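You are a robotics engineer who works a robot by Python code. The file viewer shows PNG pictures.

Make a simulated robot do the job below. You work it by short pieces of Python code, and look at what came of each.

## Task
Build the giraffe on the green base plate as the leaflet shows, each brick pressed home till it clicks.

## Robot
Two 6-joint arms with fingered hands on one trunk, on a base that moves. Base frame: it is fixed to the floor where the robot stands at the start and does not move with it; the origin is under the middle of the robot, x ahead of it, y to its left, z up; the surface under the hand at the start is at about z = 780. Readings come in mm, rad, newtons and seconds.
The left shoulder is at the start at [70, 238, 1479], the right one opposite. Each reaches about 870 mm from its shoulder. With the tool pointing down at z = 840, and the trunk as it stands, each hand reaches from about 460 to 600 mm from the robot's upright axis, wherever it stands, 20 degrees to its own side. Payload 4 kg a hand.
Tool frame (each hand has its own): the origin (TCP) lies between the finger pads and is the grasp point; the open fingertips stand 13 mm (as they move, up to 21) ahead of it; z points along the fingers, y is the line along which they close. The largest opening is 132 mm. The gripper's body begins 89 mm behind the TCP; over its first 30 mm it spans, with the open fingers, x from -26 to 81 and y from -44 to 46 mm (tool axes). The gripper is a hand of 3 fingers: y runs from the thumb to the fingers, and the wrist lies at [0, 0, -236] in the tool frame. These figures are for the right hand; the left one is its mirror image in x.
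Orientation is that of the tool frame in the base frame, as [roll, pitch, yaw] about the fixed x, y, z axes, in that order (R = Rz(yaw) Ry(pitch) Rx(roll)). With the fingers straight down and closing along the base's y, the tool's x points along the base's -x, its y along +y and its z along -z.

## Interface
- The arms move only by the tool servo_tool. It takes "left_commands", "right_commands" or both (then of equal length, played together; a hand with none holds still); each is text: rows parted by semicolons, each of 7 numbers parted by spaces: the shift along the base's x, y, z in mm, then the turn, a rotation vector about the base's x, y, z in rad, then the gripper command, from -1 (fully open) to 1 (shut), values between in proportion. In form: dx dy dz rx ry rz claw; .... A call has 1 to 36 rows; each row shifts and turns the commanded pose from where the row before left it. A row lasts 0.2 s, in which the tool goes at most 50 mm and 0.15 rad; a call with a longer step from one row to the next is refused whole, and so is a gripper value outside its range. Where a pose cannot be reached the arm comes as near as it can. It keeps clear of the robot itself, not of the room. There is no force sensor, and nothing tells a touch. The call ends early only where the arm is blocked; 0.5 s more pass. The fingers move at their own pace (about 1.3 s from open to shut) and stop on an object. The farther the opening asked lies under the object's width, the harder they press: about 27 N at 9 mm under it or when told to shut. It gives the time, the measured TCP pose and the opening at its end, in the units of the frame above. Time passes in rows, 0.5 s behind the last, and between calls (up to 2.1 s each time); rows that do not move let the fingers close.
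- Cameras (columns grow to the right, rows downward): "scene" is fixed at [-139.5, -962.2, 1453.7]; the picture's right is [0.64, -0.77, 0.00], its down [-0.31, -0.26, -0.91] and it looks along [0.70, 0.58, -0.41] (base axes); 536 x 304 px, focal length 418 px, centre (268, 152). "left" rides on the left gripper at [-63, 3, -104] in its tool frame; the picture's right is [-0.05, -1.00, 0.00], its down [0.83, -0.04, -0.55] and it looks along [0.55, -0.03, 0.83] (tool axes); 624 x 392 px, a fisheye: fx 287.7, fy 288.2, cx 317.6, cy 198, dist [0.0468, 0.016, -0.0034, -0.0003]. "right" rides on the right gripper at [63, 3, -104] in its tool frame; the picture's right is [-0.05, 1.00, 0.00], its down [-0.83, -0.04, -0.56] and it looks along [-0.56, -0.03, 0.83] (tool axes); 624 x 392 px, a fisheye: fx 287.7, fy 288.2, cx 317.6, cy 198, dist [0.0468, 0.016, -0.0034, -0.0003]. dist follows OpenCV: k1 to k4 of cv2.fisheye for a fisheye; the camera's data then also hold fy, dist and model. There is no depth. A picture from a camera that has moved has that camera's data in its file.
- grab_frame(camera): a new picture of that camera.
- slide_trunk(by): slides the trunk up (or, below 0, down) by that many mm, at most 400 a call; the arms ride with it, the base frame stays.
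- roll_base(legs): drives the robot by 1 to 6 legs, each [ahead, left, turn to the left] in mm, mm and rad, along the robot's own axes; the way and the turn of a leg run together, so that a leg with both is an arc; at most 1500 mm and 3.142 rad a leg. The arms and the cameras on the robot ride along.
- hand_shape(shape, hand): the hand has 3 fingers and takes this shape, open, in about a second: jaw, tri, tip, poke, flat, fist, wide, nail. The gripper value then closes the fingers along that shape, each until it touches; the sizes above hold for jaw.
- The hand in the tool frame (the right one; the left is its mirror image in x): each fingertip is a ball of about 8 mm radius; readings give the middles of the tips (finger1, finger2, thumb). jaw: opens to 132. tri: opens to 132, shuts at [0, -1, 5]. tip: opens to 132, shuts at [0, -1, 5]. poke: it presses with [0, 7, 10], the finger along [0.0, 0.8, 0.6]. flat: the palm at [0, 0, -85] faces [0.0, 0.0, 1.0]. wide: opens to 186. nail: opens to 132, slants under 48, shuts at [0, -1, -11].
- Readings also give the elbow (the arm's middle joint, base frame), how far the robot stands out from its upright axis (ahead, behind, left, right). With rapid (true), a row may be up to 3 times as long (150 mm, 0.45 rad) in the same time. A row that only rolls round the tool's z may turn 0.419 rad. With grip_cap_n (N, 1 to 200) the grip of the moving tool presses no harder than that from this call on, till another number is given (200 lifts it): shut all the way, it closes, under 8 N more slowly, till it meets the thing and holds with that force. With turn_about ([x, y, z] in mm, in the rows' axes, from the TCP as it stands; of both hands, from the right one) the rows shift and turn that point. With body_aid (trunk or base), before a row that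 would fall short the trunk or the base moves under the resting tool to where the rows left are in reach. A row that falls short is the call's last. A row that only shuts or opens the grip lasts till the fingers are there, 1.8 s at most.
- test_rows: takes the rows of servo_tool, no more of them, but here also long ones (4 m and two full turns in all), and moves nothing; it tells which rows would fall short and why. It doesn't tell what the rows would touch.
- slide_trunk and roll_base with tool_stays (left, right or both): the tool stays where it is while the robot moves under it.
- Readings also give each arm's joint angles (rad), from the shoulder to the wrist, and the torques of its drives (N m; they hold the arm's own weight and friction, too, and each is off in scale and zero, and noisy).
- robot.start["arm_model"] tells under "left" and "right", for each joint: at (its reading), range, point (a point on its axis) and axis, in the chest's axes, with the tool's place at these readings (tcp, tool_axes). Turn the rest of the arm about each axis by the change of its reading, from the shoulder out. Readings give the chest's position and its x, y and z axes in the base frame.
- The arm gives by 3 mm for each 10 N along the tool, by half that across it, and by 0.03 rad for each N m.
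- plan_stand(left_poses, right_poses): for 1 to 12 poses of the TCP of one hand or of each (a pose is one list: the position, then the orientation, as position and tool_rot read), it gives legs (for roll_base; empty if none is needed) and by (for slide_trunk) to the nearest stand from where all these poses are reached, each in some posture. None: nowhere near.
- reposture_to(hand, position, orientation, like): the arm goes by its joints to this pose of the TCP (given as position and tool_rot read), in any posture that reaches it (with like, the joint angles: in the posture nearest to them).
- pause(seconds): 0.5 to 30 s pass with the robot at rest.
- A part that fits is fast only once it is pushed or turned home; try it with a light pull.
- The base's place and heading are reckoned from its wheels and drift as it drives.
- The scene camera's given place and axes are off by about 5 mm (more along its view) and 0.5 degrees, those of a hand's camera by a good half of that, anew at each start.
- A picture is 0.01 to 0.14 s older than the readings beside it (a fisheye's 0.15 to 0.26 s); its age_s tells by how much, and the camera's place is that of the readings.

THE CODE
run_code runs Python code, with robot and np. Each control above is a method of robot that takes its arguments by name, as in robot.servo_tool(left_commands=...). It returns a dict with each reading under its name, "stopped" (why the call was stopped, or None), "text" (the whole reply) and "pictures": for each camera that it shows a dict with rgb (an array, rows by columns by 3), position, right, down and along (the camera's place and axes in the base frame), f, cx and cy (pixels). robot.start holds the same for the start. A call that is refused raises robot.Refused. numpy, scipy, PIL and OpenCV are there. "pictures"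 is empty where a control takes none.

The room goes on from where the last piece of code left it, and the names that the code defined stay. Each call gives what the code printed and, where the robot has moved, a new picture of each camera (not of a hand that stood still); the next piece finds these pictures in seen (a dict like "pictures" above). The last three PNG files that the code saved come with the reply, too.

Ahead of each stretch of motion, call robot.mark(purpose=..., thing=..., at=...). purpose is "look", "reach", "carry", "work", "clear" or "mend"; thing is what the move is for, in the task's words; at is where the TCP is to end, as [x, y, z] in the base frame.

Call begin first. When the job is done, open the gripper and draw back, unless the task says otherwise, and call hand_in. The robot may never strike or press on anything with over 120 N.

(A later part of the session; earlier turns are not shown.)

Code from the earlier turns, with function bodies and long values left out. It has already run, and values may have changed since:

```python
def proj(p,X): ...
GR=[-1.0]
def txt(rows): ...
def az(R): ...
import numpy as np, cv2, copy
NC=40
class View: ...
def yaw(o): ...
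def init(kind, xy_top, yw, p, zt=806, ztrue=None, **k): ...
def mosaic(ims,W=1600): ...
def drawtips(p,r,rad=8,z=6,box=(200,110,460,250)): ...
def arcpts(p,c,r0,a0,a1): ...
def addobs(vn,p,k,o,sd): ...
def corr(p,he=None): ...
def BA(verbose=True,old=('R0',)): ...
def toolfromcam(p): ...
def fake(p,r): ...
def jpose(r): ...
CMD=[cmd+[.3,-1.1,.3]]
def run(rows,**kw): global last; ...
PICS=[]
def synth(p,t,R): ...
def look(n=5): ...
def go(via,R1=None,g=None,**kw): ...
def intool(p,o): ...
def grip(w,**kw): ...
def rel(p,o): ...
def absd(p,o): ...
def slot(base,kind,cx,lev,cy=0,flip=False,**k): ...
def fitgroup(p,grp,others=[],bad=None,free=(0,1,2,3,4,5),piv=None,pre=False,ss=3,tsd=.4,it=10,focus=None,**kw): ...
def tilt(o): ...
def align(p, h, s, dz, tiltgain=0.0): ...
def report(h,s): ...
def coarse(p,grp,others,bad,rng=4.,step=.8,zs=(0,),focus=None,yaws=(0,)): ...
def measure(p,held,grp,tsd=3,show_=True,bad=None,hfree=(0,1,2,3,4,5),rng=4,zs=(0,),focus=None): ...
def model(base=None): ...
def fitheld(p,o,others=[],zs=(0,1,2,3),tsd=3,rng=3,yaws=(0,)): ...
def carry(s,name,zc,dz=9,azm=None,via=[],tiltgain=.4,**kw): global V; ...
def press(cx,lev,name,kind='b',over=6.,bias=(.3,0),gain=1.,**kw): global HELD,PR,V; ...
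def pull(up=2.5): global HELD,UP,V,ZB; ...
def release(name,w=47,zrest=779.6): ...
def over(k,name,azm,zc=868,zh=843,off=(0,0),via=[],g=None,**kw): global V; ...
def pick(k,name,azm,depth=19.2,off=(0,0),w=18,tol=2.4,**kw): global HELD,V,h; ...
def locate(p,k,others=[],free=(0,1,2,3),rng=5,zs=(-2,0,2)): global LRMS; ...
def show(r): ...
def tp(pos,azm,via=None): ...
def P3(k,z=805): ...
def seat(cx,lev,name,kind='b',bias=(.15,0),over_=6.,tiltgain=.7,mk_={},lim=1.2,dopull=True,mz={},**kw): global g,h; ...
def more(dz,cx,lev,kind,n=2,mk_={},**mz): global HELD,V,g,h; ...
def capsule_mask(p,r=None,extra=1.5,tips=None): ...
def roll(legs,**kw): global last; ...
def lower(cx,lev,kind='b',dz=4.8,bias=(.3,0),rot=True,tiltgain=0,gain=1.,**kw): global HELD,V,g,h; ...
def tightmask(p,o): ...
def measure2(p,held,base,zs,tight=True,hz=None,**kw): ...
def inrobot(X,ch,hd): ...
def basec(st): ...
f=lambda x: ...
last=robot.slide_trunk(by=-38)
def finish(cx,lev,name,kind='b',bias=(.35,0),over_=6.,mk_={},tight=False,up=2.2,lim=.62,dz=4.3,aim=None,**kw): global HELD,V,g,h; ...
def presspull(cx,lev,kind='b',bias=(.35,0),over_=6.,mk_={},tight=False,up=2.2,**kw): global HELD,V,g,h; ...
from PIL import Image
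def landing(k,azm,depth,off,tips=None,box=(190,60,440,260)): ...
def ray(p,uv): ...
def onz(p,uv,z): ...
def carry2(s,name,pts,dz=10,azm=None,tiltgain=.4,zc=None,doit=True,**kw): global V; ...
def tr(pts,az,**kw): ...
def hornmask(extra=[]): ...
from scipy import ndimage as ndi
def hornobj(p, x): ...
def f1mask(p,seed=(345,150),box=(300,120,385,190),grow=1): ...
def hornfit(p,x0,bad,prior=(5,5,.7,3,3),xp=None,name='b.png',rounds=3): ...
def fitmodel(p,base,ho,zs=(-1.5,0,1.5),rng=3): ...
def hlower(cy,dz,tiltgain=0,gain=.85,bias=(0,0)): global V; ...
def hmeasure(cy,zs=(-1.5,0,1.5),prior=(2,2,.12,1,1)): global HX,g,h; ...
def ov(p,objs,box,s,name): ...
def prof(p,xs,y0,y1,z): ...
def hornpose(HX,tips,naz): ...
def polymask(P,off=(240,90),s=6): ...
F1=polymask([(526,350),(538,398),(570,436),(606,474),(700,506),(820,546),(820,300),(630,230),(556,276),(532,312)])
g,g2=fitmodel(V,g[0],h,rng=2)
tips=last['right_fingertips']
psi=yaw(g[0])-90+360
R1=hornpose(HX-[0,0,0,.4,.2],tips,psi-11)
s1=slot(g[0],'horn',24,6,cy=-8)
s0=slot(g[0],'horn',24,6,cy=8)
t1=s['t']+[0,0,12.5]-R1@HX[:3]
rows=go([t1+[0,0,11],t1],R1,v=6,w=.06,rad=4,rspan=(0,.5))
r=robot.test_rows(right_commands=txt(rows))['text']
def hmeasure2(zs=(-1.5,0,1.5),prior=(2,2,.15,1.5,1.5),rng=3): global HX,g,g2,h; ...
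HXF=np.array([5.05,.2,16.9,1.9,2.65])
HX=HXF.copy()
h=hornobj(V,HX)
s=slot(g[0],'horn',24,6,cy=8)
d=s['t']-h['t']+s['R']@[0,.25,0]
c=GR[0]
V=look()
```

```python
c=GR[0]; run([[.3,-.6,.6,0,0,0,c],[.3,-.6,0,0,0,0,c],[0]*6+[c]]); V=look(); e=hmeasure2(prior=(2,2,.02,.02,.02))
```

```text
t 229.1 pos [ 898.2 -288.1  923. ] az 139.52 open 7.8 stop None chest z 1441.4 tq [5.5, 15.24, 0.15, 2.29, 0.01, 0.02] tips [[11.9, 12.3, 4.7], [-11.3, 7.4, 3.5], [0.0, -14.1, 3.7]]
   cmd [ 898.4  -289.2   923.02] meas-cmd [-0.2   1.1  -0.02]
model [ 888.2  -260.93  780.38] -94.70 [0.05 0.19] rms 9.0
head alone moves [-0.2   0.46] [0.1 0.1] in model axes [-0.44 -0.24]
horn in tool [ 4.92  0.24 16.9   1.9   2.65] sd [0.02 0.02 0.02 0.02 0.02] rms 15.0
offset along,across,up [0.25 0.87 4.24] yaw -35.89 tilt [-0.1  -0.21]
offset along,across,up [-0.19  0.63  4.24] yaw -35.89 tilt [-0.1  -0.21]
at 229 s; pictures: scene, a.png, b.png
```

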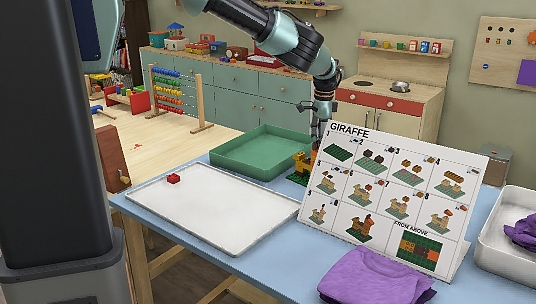

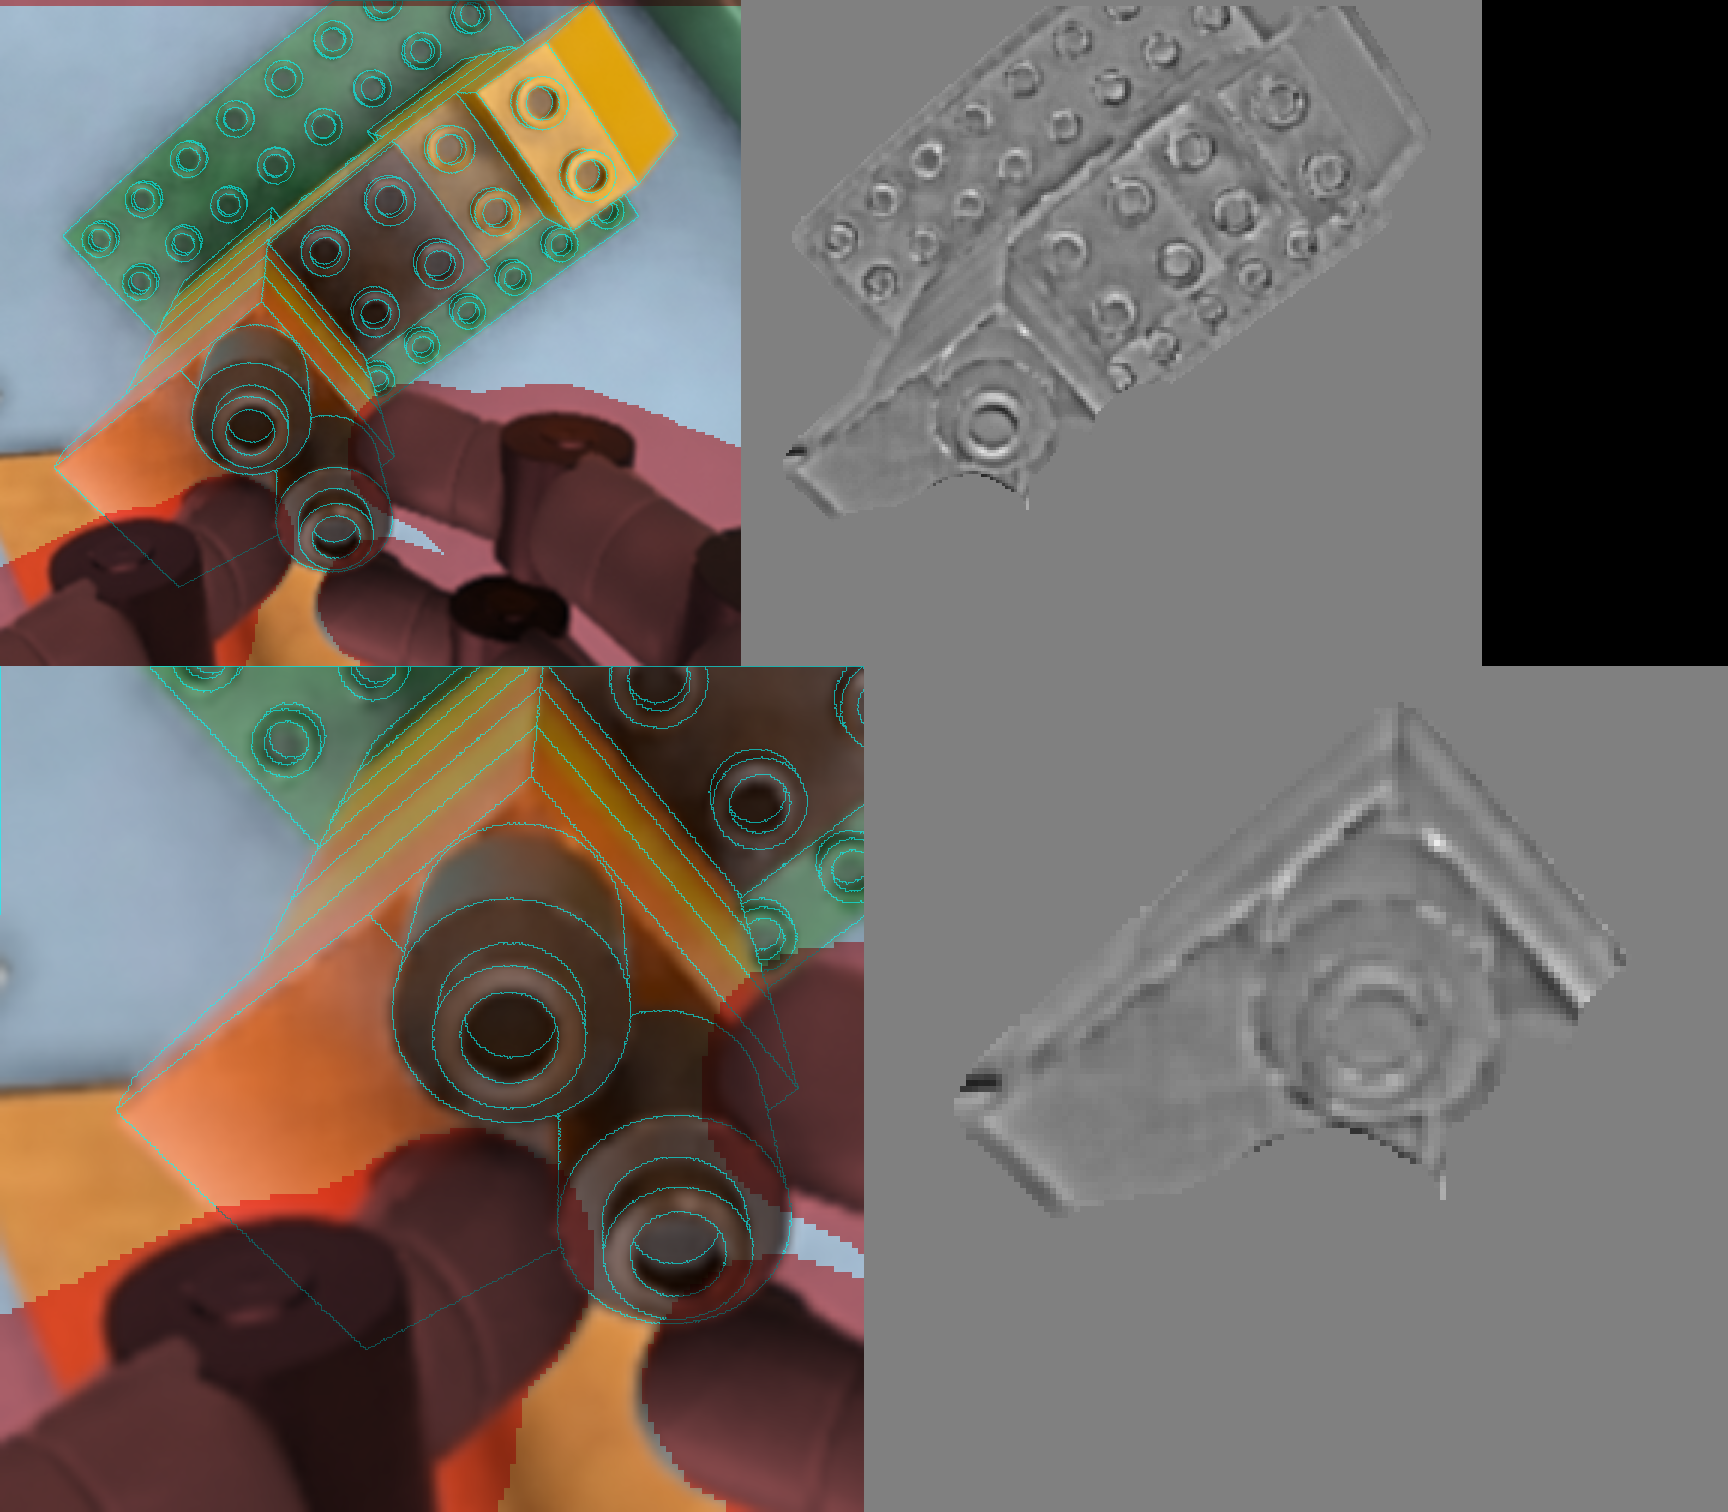

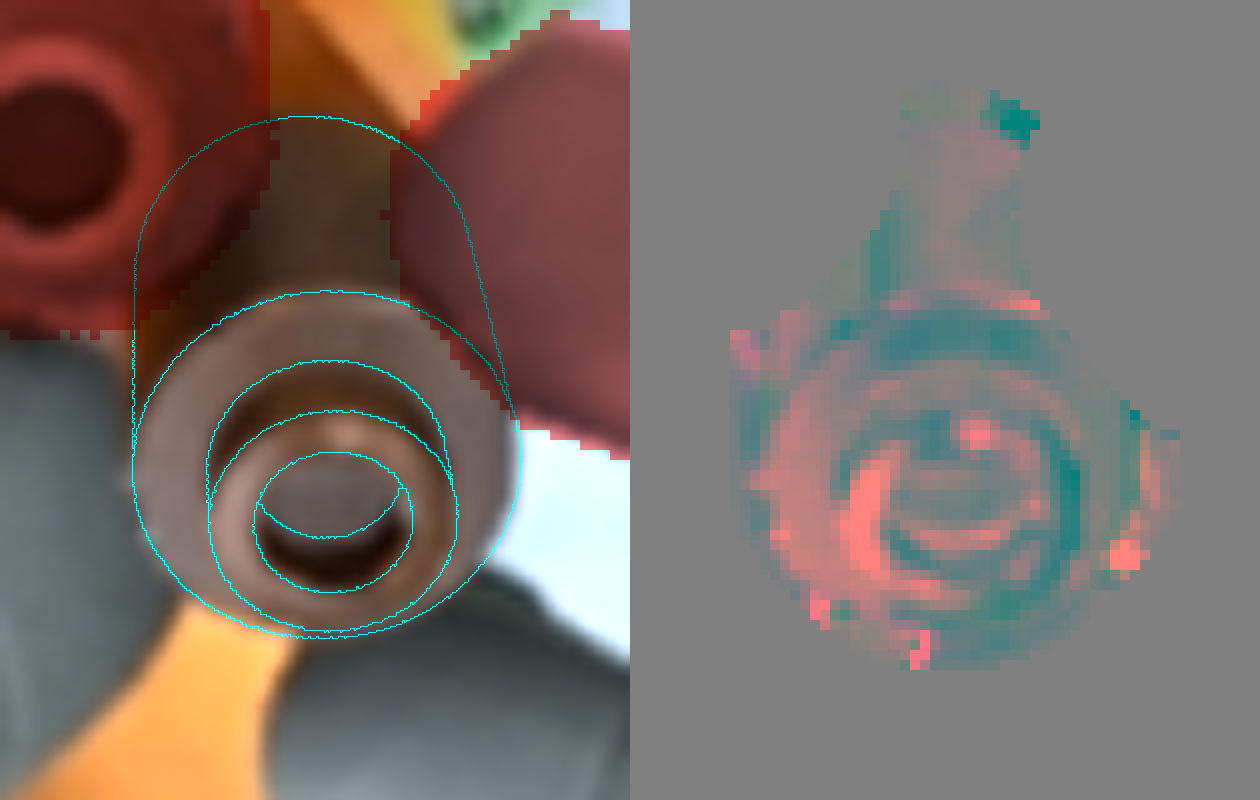

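```python
robot.mark(purpose='work',thing='second brown horn',at=(CMD[0]-[.3,0,4.2]).tolist())
c=GR[0]; run([[-.3,0,-1,0,0,0,c],[0,0,-1.4,0,0,0,c],[0]*6+[c]]); V=look(); e=hmeasure2(prior=(2,2,.02,.02,.02))
```

```text
t 230.2 pos [ 899.1 -289.3  921.1] az 139.52 open 8.7 stop None chest z 1441.4 tq [5.53, 14.58, 0.16, 1.88, 0.01, 0.18] tips [[11.9, 12.3, 4.7], [-11.3, 7.4, 3.5], [1.0, -12.6, 3.6]]
   cmd [ 898.1  -289.2   920.62] meas-cmd [ 1.   -0.1   0.48]
model [ 888.09 -260.88  779.2 ] -94.54 [0.16 0.05] rms 9.2
head alone moves [-0.25  0.72] [0.1 0.1] in model axes [-0.7  -0.31]
horn in tool [ 4.72 -0.59 16.89  1.9   2.65] sd [0.02 0.02 0.02 0.02 0.02] rms 16.1
offset along,across,up [1.08 0.07 3.06] yaw -36.01 tilt [-0.16 -0.28]
offset along,across,up [ 0.38 -0.24  3.06] yaw -36.01 tilt [-0.16 -0.28]
at 230 s; pictures: scene, a.png, b.png
```

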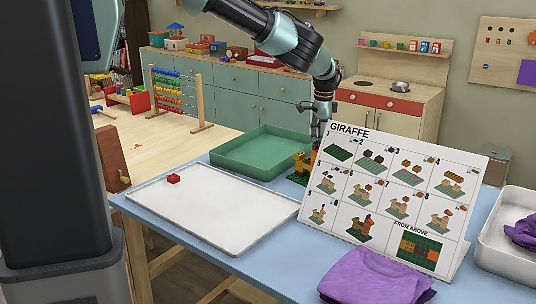

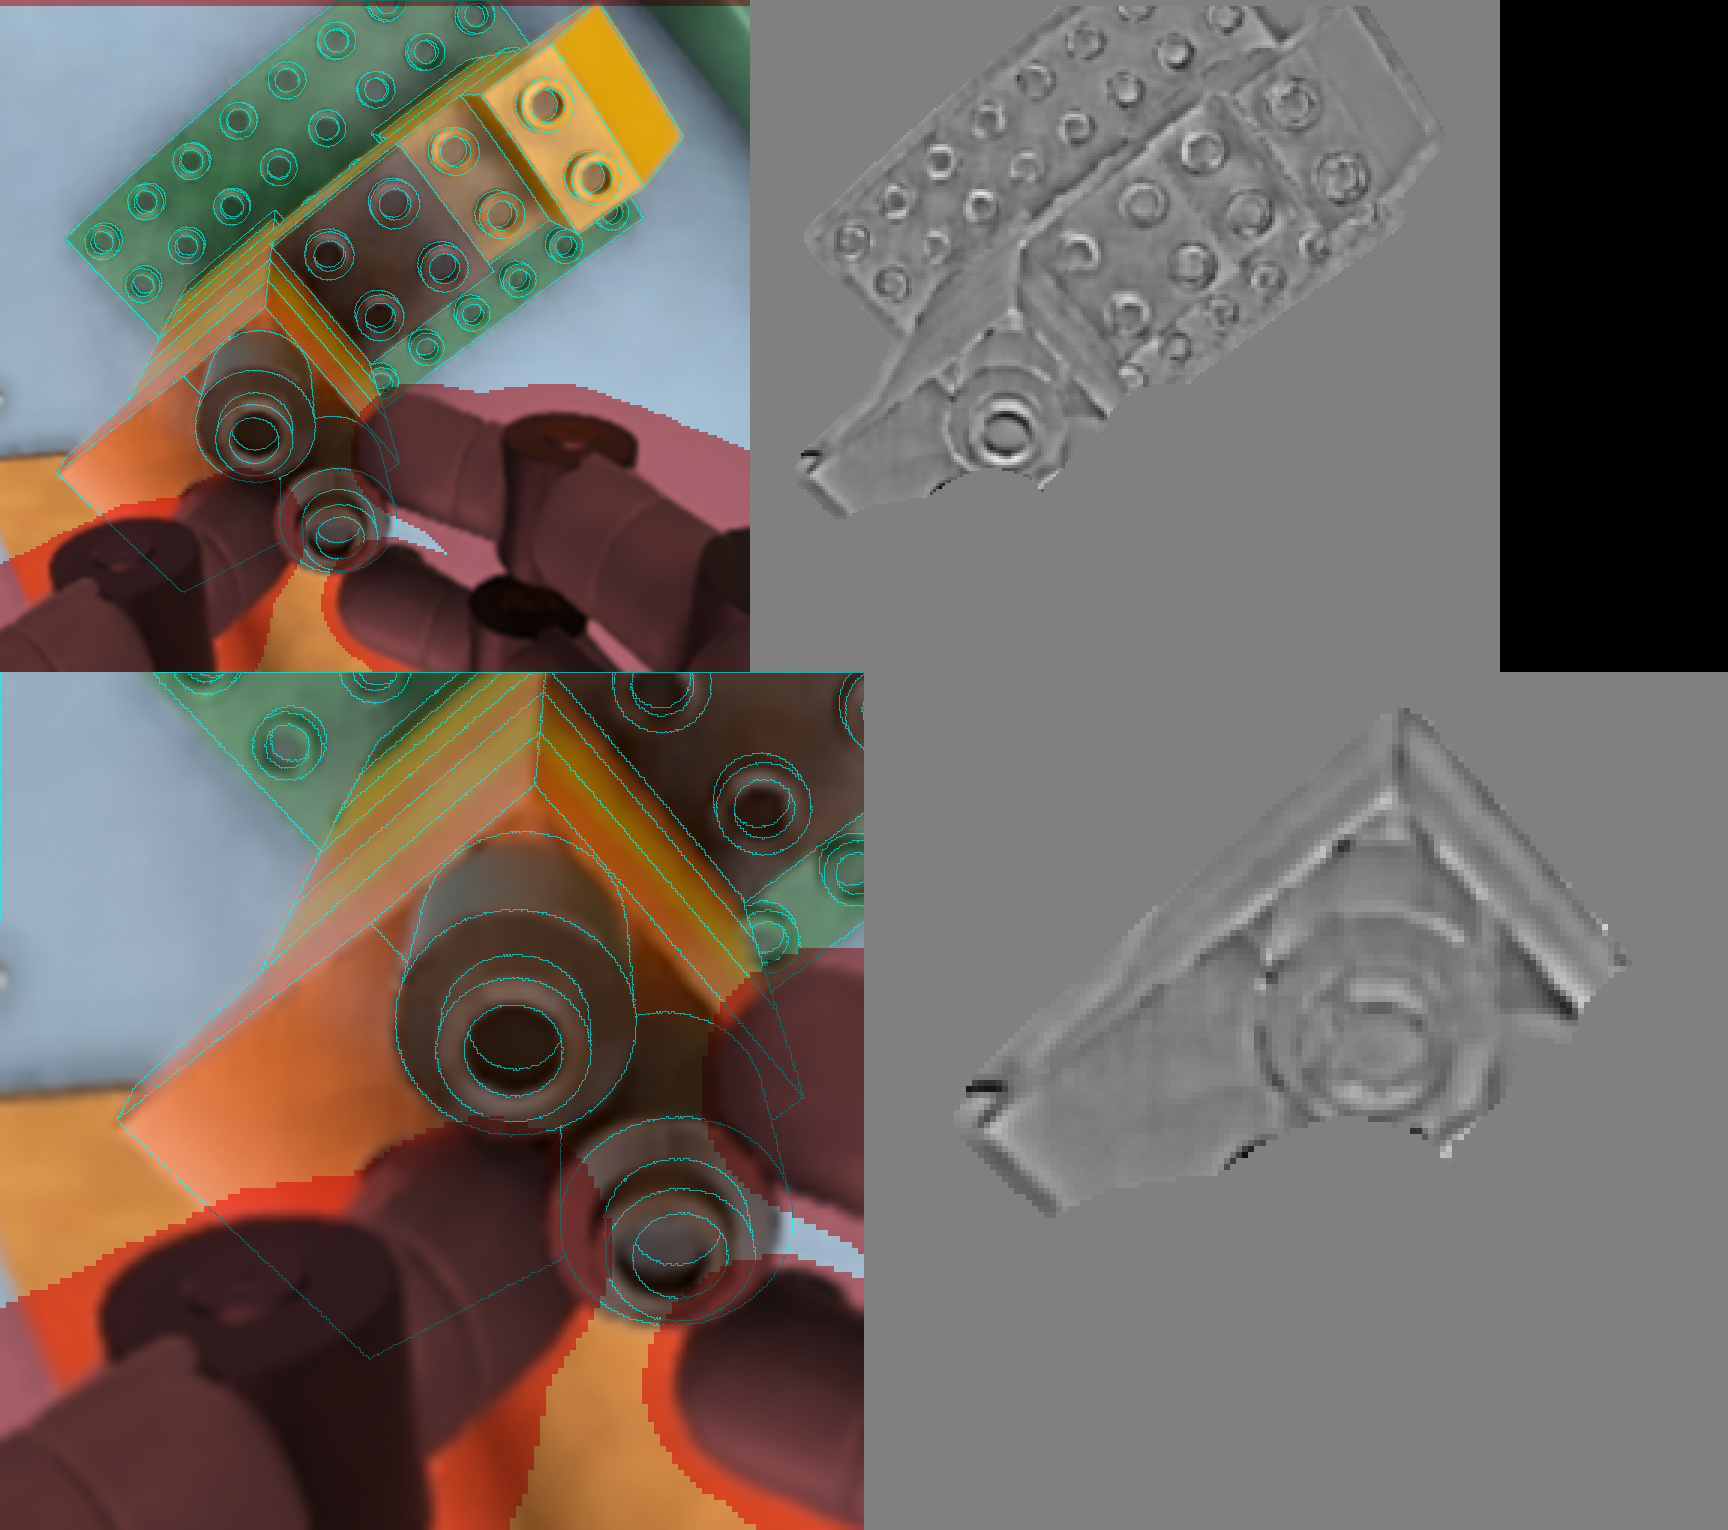

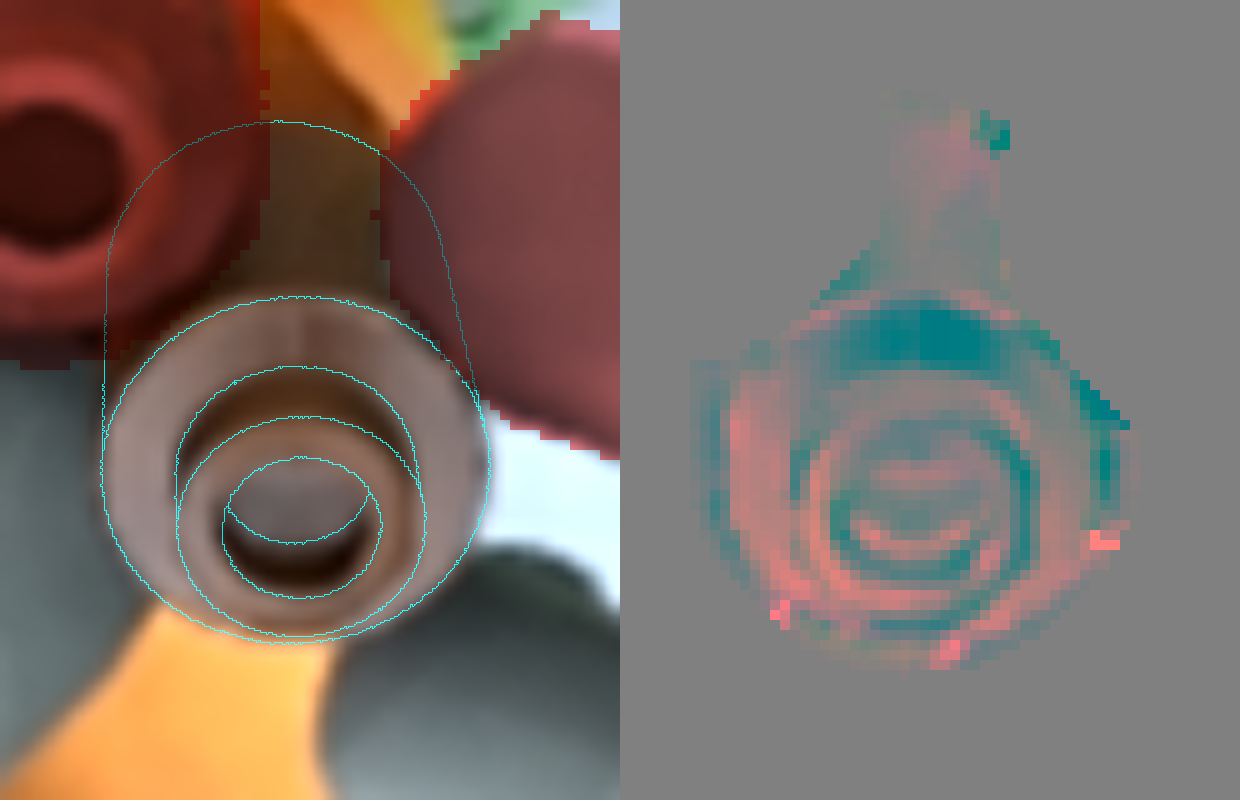

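```python
V=look(8)
def bothhorns(V,x2,x1=None,prior2=(2,2,1,2.5,2.5)):
    s1=slot(g[0],'horn',24,6,cy=-8); t=V['R'].T@(s1['t']-V['t']); a=V['R'].T@s1['R'][:,2]; x1=np.r_[t,np.degrees(a[0]),np.degrees(a[1])]
    def sil(o,others):
        v=View(V,[o]+others,ray,proj,ss=1); L=v.labels([o]+others); m=np.zeros((392,624),bool); m[v.y0:v.y1,v.x0:v.x1]=(L>0)&(L<=NC); return m
    h2_=hornobj(V,x2)
    xa,ha=hornfit(V,x1,ndi.binary_dilation(sil(h2_,[s1]),iterations=2),prior=(2,2,2,.05,.05),name='c.png'); print('  horn 1 vs its slot',g[0]['R'].T@(ha['t']-s1['t']))
    xb,hb=hornfit(V,x2,F1|ndi.binary_dilation(sil(ha,[h2_]),iterations=3),prior=prior2)
    R=g[0]['R']; top=lambda o:o['t']+o['R'][:,2]*21
    print('  horn 2 - horn 1: foot',R.T@(hb['t']-ha['t'])-[0,16,0],'top',R.T@(top(hb)-top(ha))-[0,16,0],'tilt',np.degrees(R.T@hb['R'][:,2])[:2]); return xb,hb
g,g2=fitmodel(V,g[0],hornobj(V,HX),rng=1.5); xb,hb=bothhorns(V,HX); report(hb,slot(g[0],'horn',24,6,cy=8))
a=np.asarray(PICS[-3]['rgb'],float)[100:215,265:365]; b=np.asarray(V['rgb'],float)[100:215,265:365]
Image.fromarray(np.uint8(np.clip(np.hstack([cv2.resize(x,None,fx=7,fy=7,interpolation=cv2.INTER_CUBIC) for x in (a*1.6,b*1.6)]),0,255))).save('d.png')
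```

```text
model [ 888.09 -260.88  779.19] -94.54 [0.16 0.04] rms 8.9
head alone moves [-0.26  0.74] [0.1  0.11] in model axes [-0.71 -0.32]
horn in tool [17.41 -9.72 21.93  1.57  2.75] sd [0.07 0.03 0.18 0.05 0.05] rms 11.5
  horn 1 vs its slot [ 0.02  0.14 -2.03]
horn in tool [ 5.53  0.49 16.09  0.84 -0.44] sd [0.11 0.08 0.15 0.18 0.24] rms 15.5
  horn 2 - horn 1: foot [-0.95 -0.42  5.98] top [ 0.15 -0.89  5.95] tilt [ 2.94 -1.24]
offset along,across,up [-0.93 -0.28  3.95] yaw -36.01 tilt [ 2.94 -1.24]
at 230 s; pictures: c.png, b.png, d.png
```

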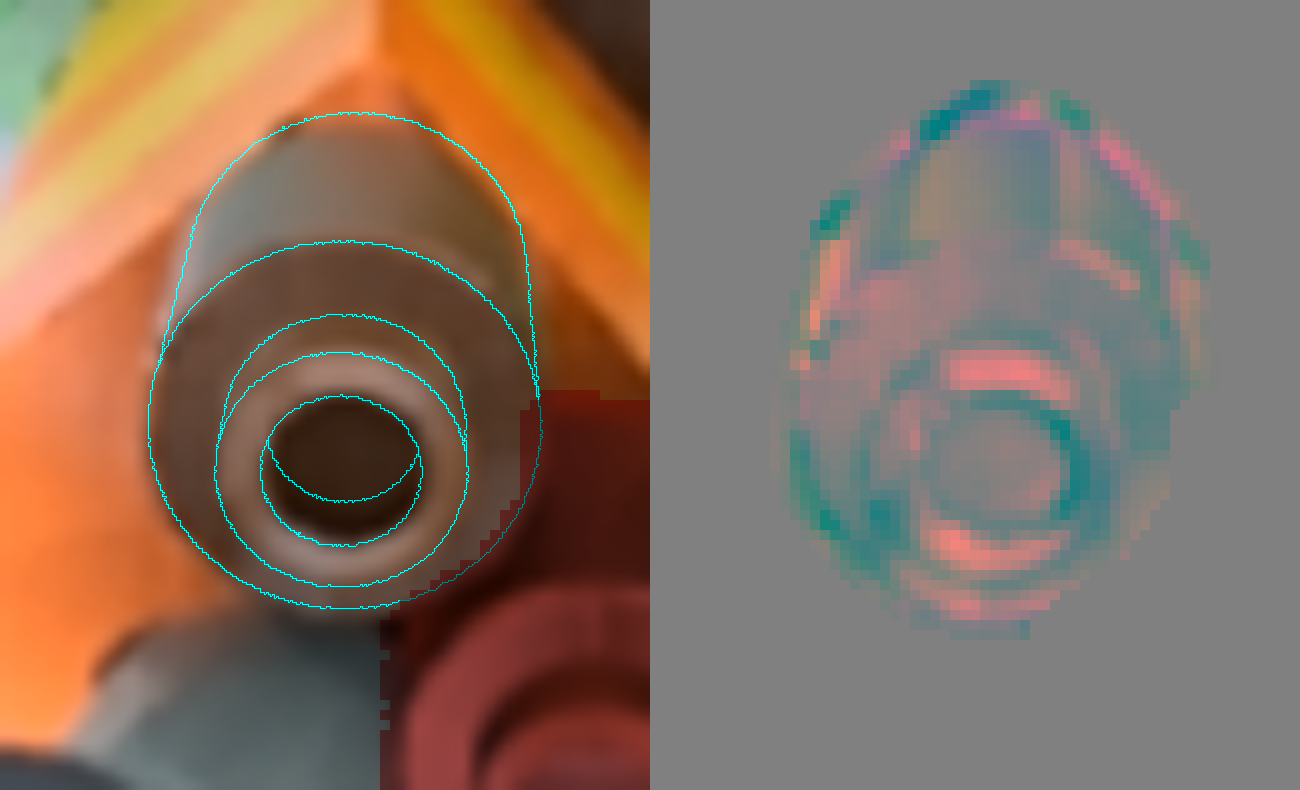

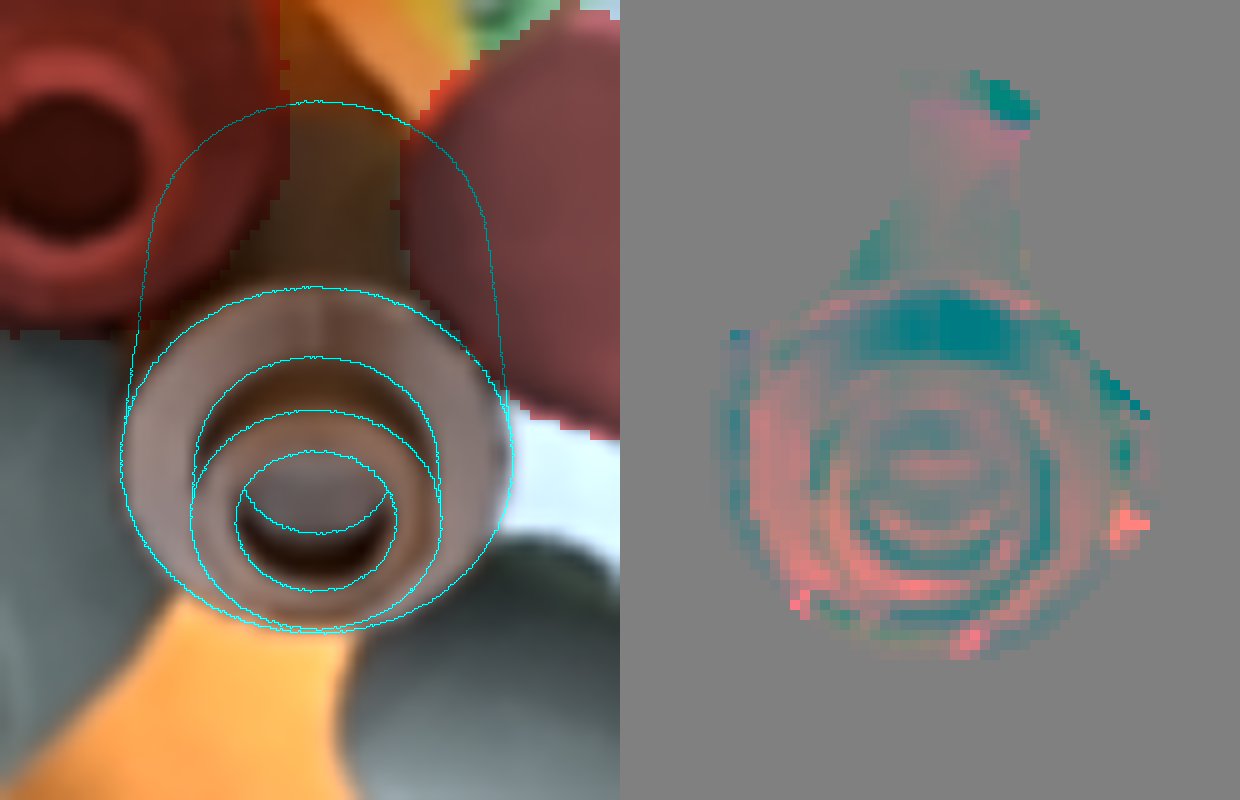

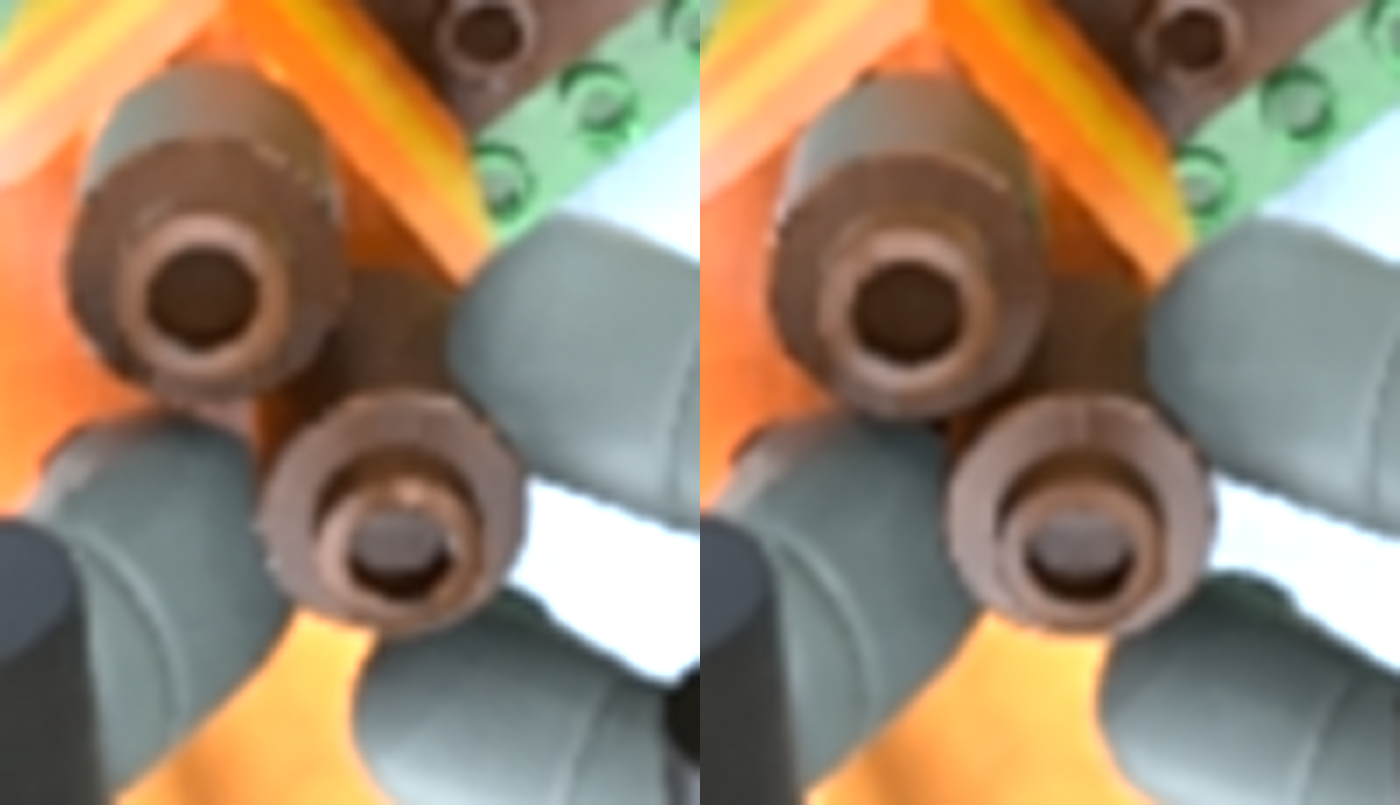

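```python
def silm(p,o,others):
    v=View(p,[o]+others,ray,proj,ss=1); L=v.labels([o]+others); m=np.zeros((392,624),bool); m[v.y0:v.y1,v.x0:v.x1]=(L>0)&(L<=NC); return m
import io,contextlib
ims=[]
for i in (-7,-6,-5,-4,-3,-1):
    p=PICS[i]
    with contextlib.redirect_stdout(io.StringIO()):
        ho=hornobj(p,HXF); bad=capsule_mask(p,p['r'],extra=2)
        grp=model(dict(g[0],t=np.r_[g[0]['t'][:2],780.]))[:-1]; s1=slot(grp[0],'horn',24,6,cy=-8)
        bad|=ndi.binary_dilation(silm(p,s1,[]),iterations=5)
        gg,d=coarse(p,grp,[ho],bad,rng=3,zs=(-1,0,1)); gg,v2,x,sd=fitgroup(p,gg,[ho],bad,tsd=.3,it=14)
        gh,v3,xh,sd=fitgroup(p,gg,[ho],bad,free=(0,1,2),focus=[10],it=12,ss=4)
        s1=slot(gg[0],'horn',24,6,cy=-8); t=p['R'].T@(s1['t']-p['t']); a=p['R'].T@s1['R'][:,2]; x1=np.r_[t,np.degrees(a[0]),np.degrees(a[1])]
        m2=ndi.binary_dilation(silm(p,ho,[s1]),iterations=2)
        xa,ha=hornfit(p,x1,m2,prior=(2,2,2,.05,.05),name=None)
        xb_,hb_=hornfit(p,x1,m2,prior=(2,2,.05,3,3),name=None)
    R=gg[0]['R']; print(p['t'],gg[0]['t'],'head',R.T@xh,'| h1 shift',R.T@(ha['t']-s1['t']),'| or tilt',np.degrees(R.T@hb_['R'][:,2])[:2],R.T@(hb_['t']-s1['t']))
```

```text
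[ 903.07 -296.3   944.88] [ 887.63 -260.23  781.34] head [ 0.19  0.69 -3.09] | h1 shift [-0.33  1.07 -1.32] | or tilt [4.97 2.8 ] [-1.97 -0.36  0.38]
[ 900.17 -288.94  931.92] [ 887.36 -259.63  781.64] head [ 0.56  1.11 -2.74] | h1 shift [-0.46 -0.03 -0.46] | or tilt [-1.34 -1.03] [-0.23  0.17  0.03]
[ 897.45 -288.    924.92] [ 888.32 -259.78  780.08] head [ 0.48  0.65 -1.35] | h1 shift [ 0.08  0.32 -2.77] | or tilt [-2.13 -0.68] [-0.1  -0.09 -0.03]
[ 897.8  -288.    922.42] [ 888.46 -260.92  780.02] head [ 0.42  0.79 -1.62] | h1 shift [-0.18  0.18 -2.08] | or tilt [-1.94 -0.2 ] [-0.2  -0.21 -0.04]
[ 898.4  -289.2   923.02] [ 888.04 -260.89  781.11] head [ 0.36  0.72 -1.7 ] | h1 shift [-0.1   0.32 -2.75] | or tilt [-1.46 -1.18] [-0.39  0.13 -0.01]
[ 898.1  -289.2   920.62] [ 888.04 -260.84  779.51] head [ 0.38  0.67 -1.33] | h1 shift [-0.11  0.23 -2.34] | or tilt [-1.9  0.2] [-0.19 -0.36 -0.01]
at 230 s; pictures: none, as the robot has not moved
```

```python
c=GR[0]; run([[0,0,-1.25,0,0,0,c]]*2+[[0]*6+[c]]); V=look(8)
g,g2=fitmodel(V,g[0],hornobj(V,HX),rng=1.5,zs=(-2,-1,0)); xb,hb=bothhorns(V,(HX+xb)/2); report(hb,slot(g[0],'horn',24,6,cy=8))
a=np.asarray(PICS[-2]['rgb'],float)[100:215,265:365]; b=np.asarray(V['rgb'],float)[100:215,265:365]
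Image.fromarray(np.uint8(np.clip(np.hstack([cv2.resize(x,None,fx=7,fy=7,interpolation=cv2.INTER_CUBIC) for x in (a*1.6,b*1.6)]),0,255))).save('d.png')
```

```text
t 231.3 pos [ 898.5 -288.7  919.7] az 139.52 open 7.4 stop None chest z 1441.4 tq [4.92, 14.23, 0.18, 1.94, 0.02, 0.24] tips [[11.6, 13.3, 4.8], [-11.2, 3.6, 2.8], [0.4, -12.6, 2.2]]
   cmd [ 898.1  -289.2   918.12] meas-cmd [0.4  0.5  1.58]
model [ 888.25 -260.7   779.03] -94.51 [0.14 0.09] rms 8.8
head alone moves [-0.28  0.67] [0.1  0.11] in model axes [-0.65 -0.33]
horn in tool [18.05 -9.17 18.57  1.57  2.74] sd [0.07 0.03 0.17 0.05 0.05] rms 11.4
  horn 1 vs its slot [-0.3  -0.15 -1.02]
horn in tool [ 6.53  0.5  14.94 -0.85  4.1 ] sd [0.11 0.07 0.16 0.16 0.21] rms 12.9
  horn 2 - horn 1: foot [-0.85 -1.02  3.77] top [-0.73 -0.02  3.74] tilt [0.24 2.76]
offset along,across,up [-1.15 -1.17  2.75] yaw -35.99 tilt [0.24 2.76]
at 231 s; pictures: scene, c.png, b.png, d.png
```

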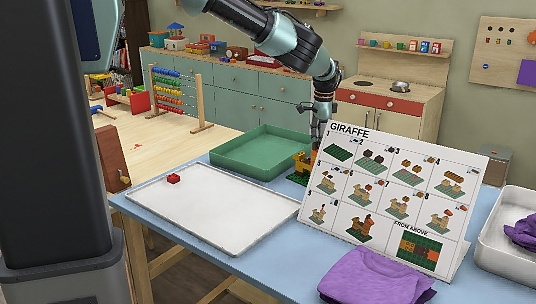

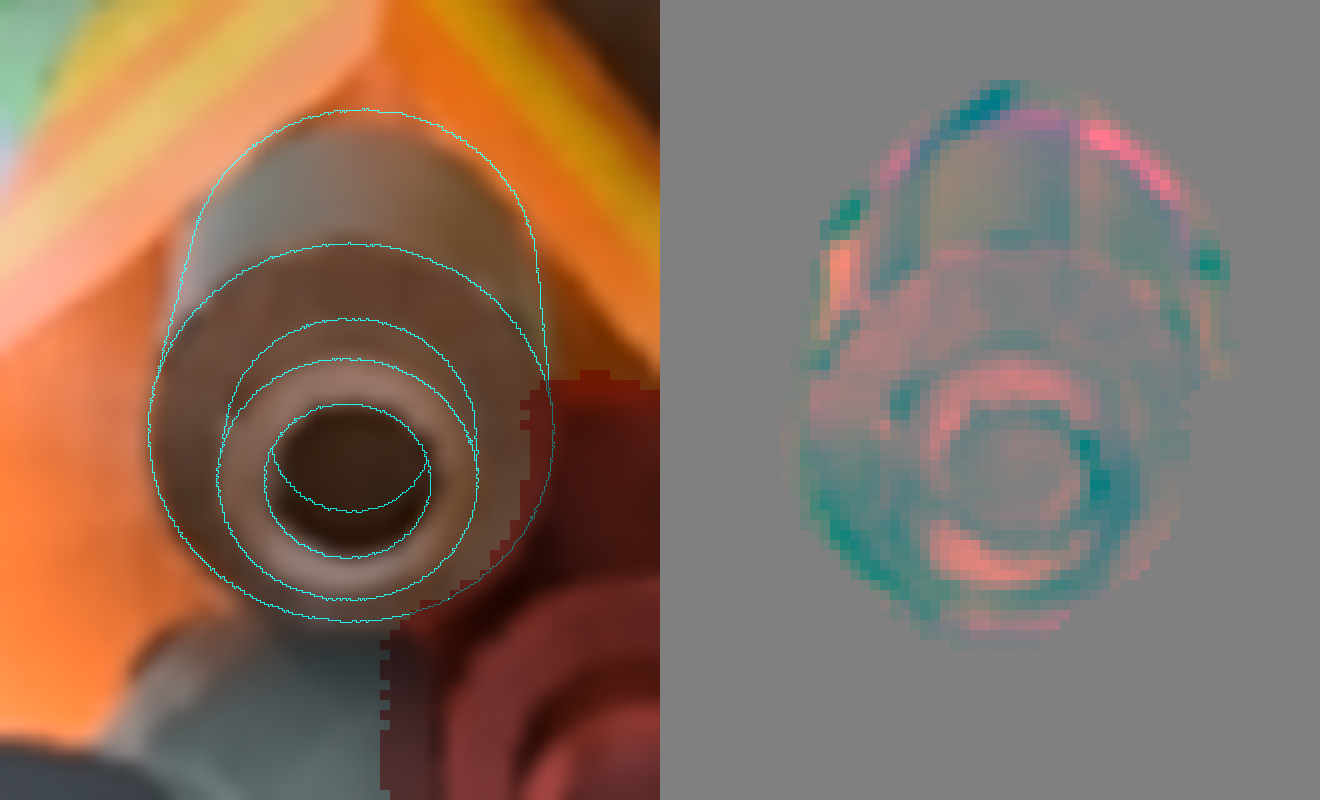

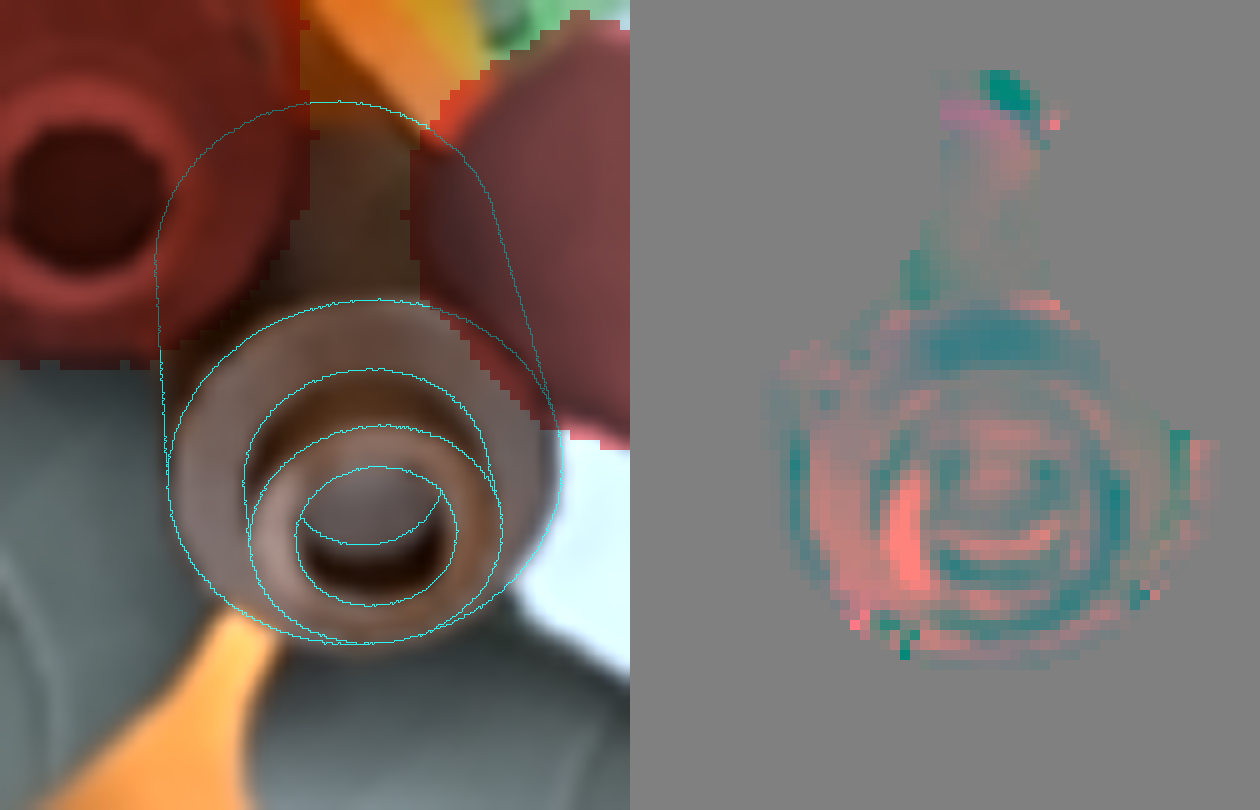

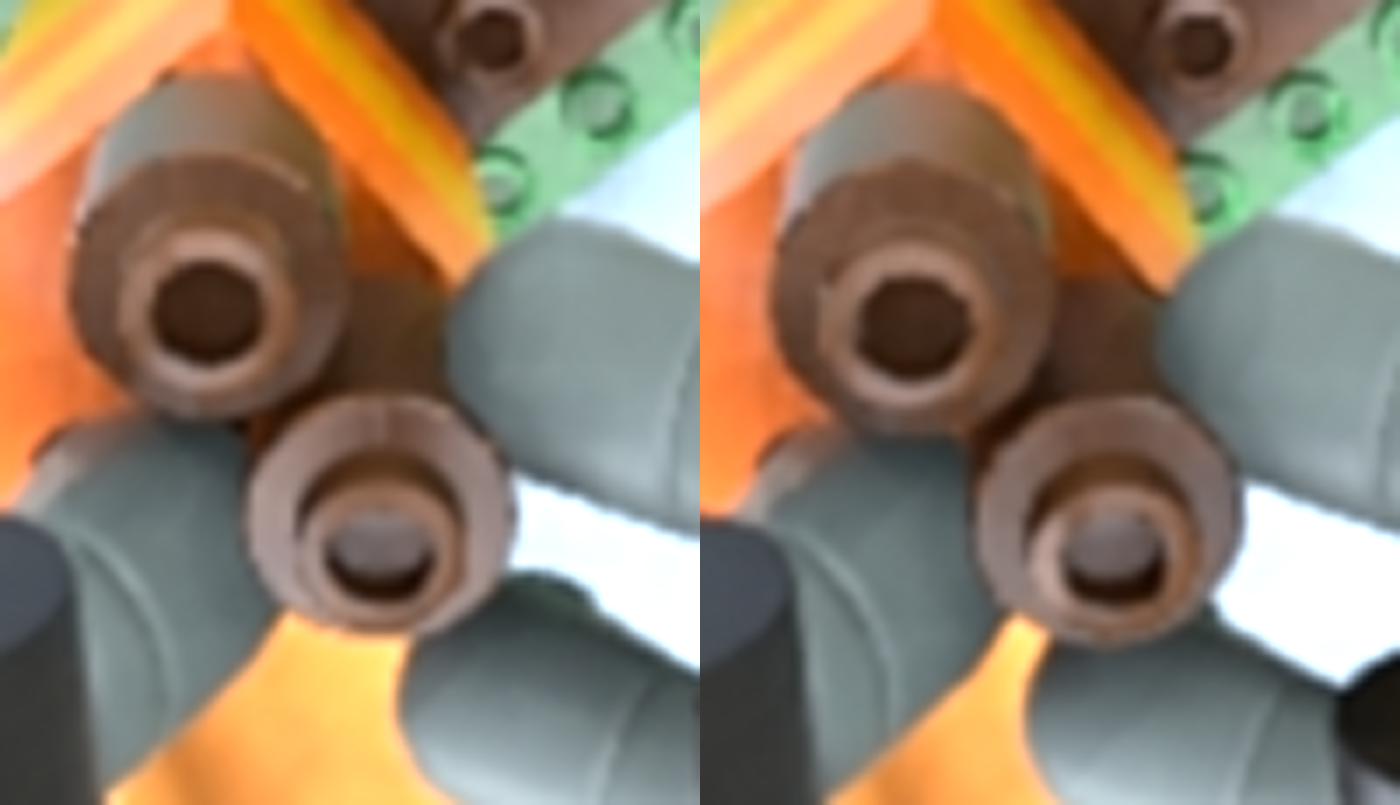

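```python
c=GR[0]; run([[0,0,-4/3,0,0,0,c]]*3+[[0]*6+[c]]); V=look(8)
def chk(x0,zs=(-3,-1.5,0)):
    global g,g2,xb,hb
    g,g2=fitmodel(V,g[0],hornobj(V,x0),rng=2,zs=zs); xb,hb=bothhorns(V,x0); report(hb,slot(g[0],'horn',24,6,cy=8))
    a=np.asarray(PICS[-2]['rgb'],float)[100:215,265:365]; b=np.asarray(V['rgb'],float)[100:215,265:365]
    Image.fromarray(np.uint8(np.clip(np.hstack([cv2.resize(x,None,fx=7,fy=7,interpolation=cv2.INTER_CUBIC) for x in (a*1.6,b*1.6)]),0,255))).save('d.png')
chk(np.array([5.5,.3,15.2,1,3]))
```

```text
t 232.2 pos [ 899.2 -289.4  918. ] az 139.52 open 8.0 stop None chest z 1441.3 tq [4.8, 12.67, 0.23, 1.72, 0.03, 0.27] tips [[11.6, 13.3, 4.8], [-12.4, 4.6, 2.5], [0.4, -12.6, 2.2]]
   cmd [ 898.1  -289.2   914.12] meas-cmd [ 1.1  -0.2   3.88]
model [ 888.43 -260.57  776.66] -94.52 [0.23 0.1 ] rms 8.9
head alone moves [-0.3   0.71] [0.09 0.1 ] in model axes [-0.68 -0.35]
horn in tool [17.64 -8.85 17.5   1.53  2.88] sd [0.07 0.03 0.17 0.05 0.05] rms 12.0
  horn 1 vs its slot [-0.11  0.05 -1.61]
horn in tool [ 5.68  0.77 15.22  0.23  2.2 ] sd [0.11 0.07 0.15 0.2  0.21] rms 14.4
  horn 2 - horn 1: foot [-0.62 -0.69  2.44] top [-0.14 -0.45  2.43] tilt [1.22 0.63]
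offset along,across,up [-0.73 -0.64  0.83] yaw -36.00 tilt [1.22 0.63]
at 232 s; pictures: scene, c.png, b.png, d.png
```

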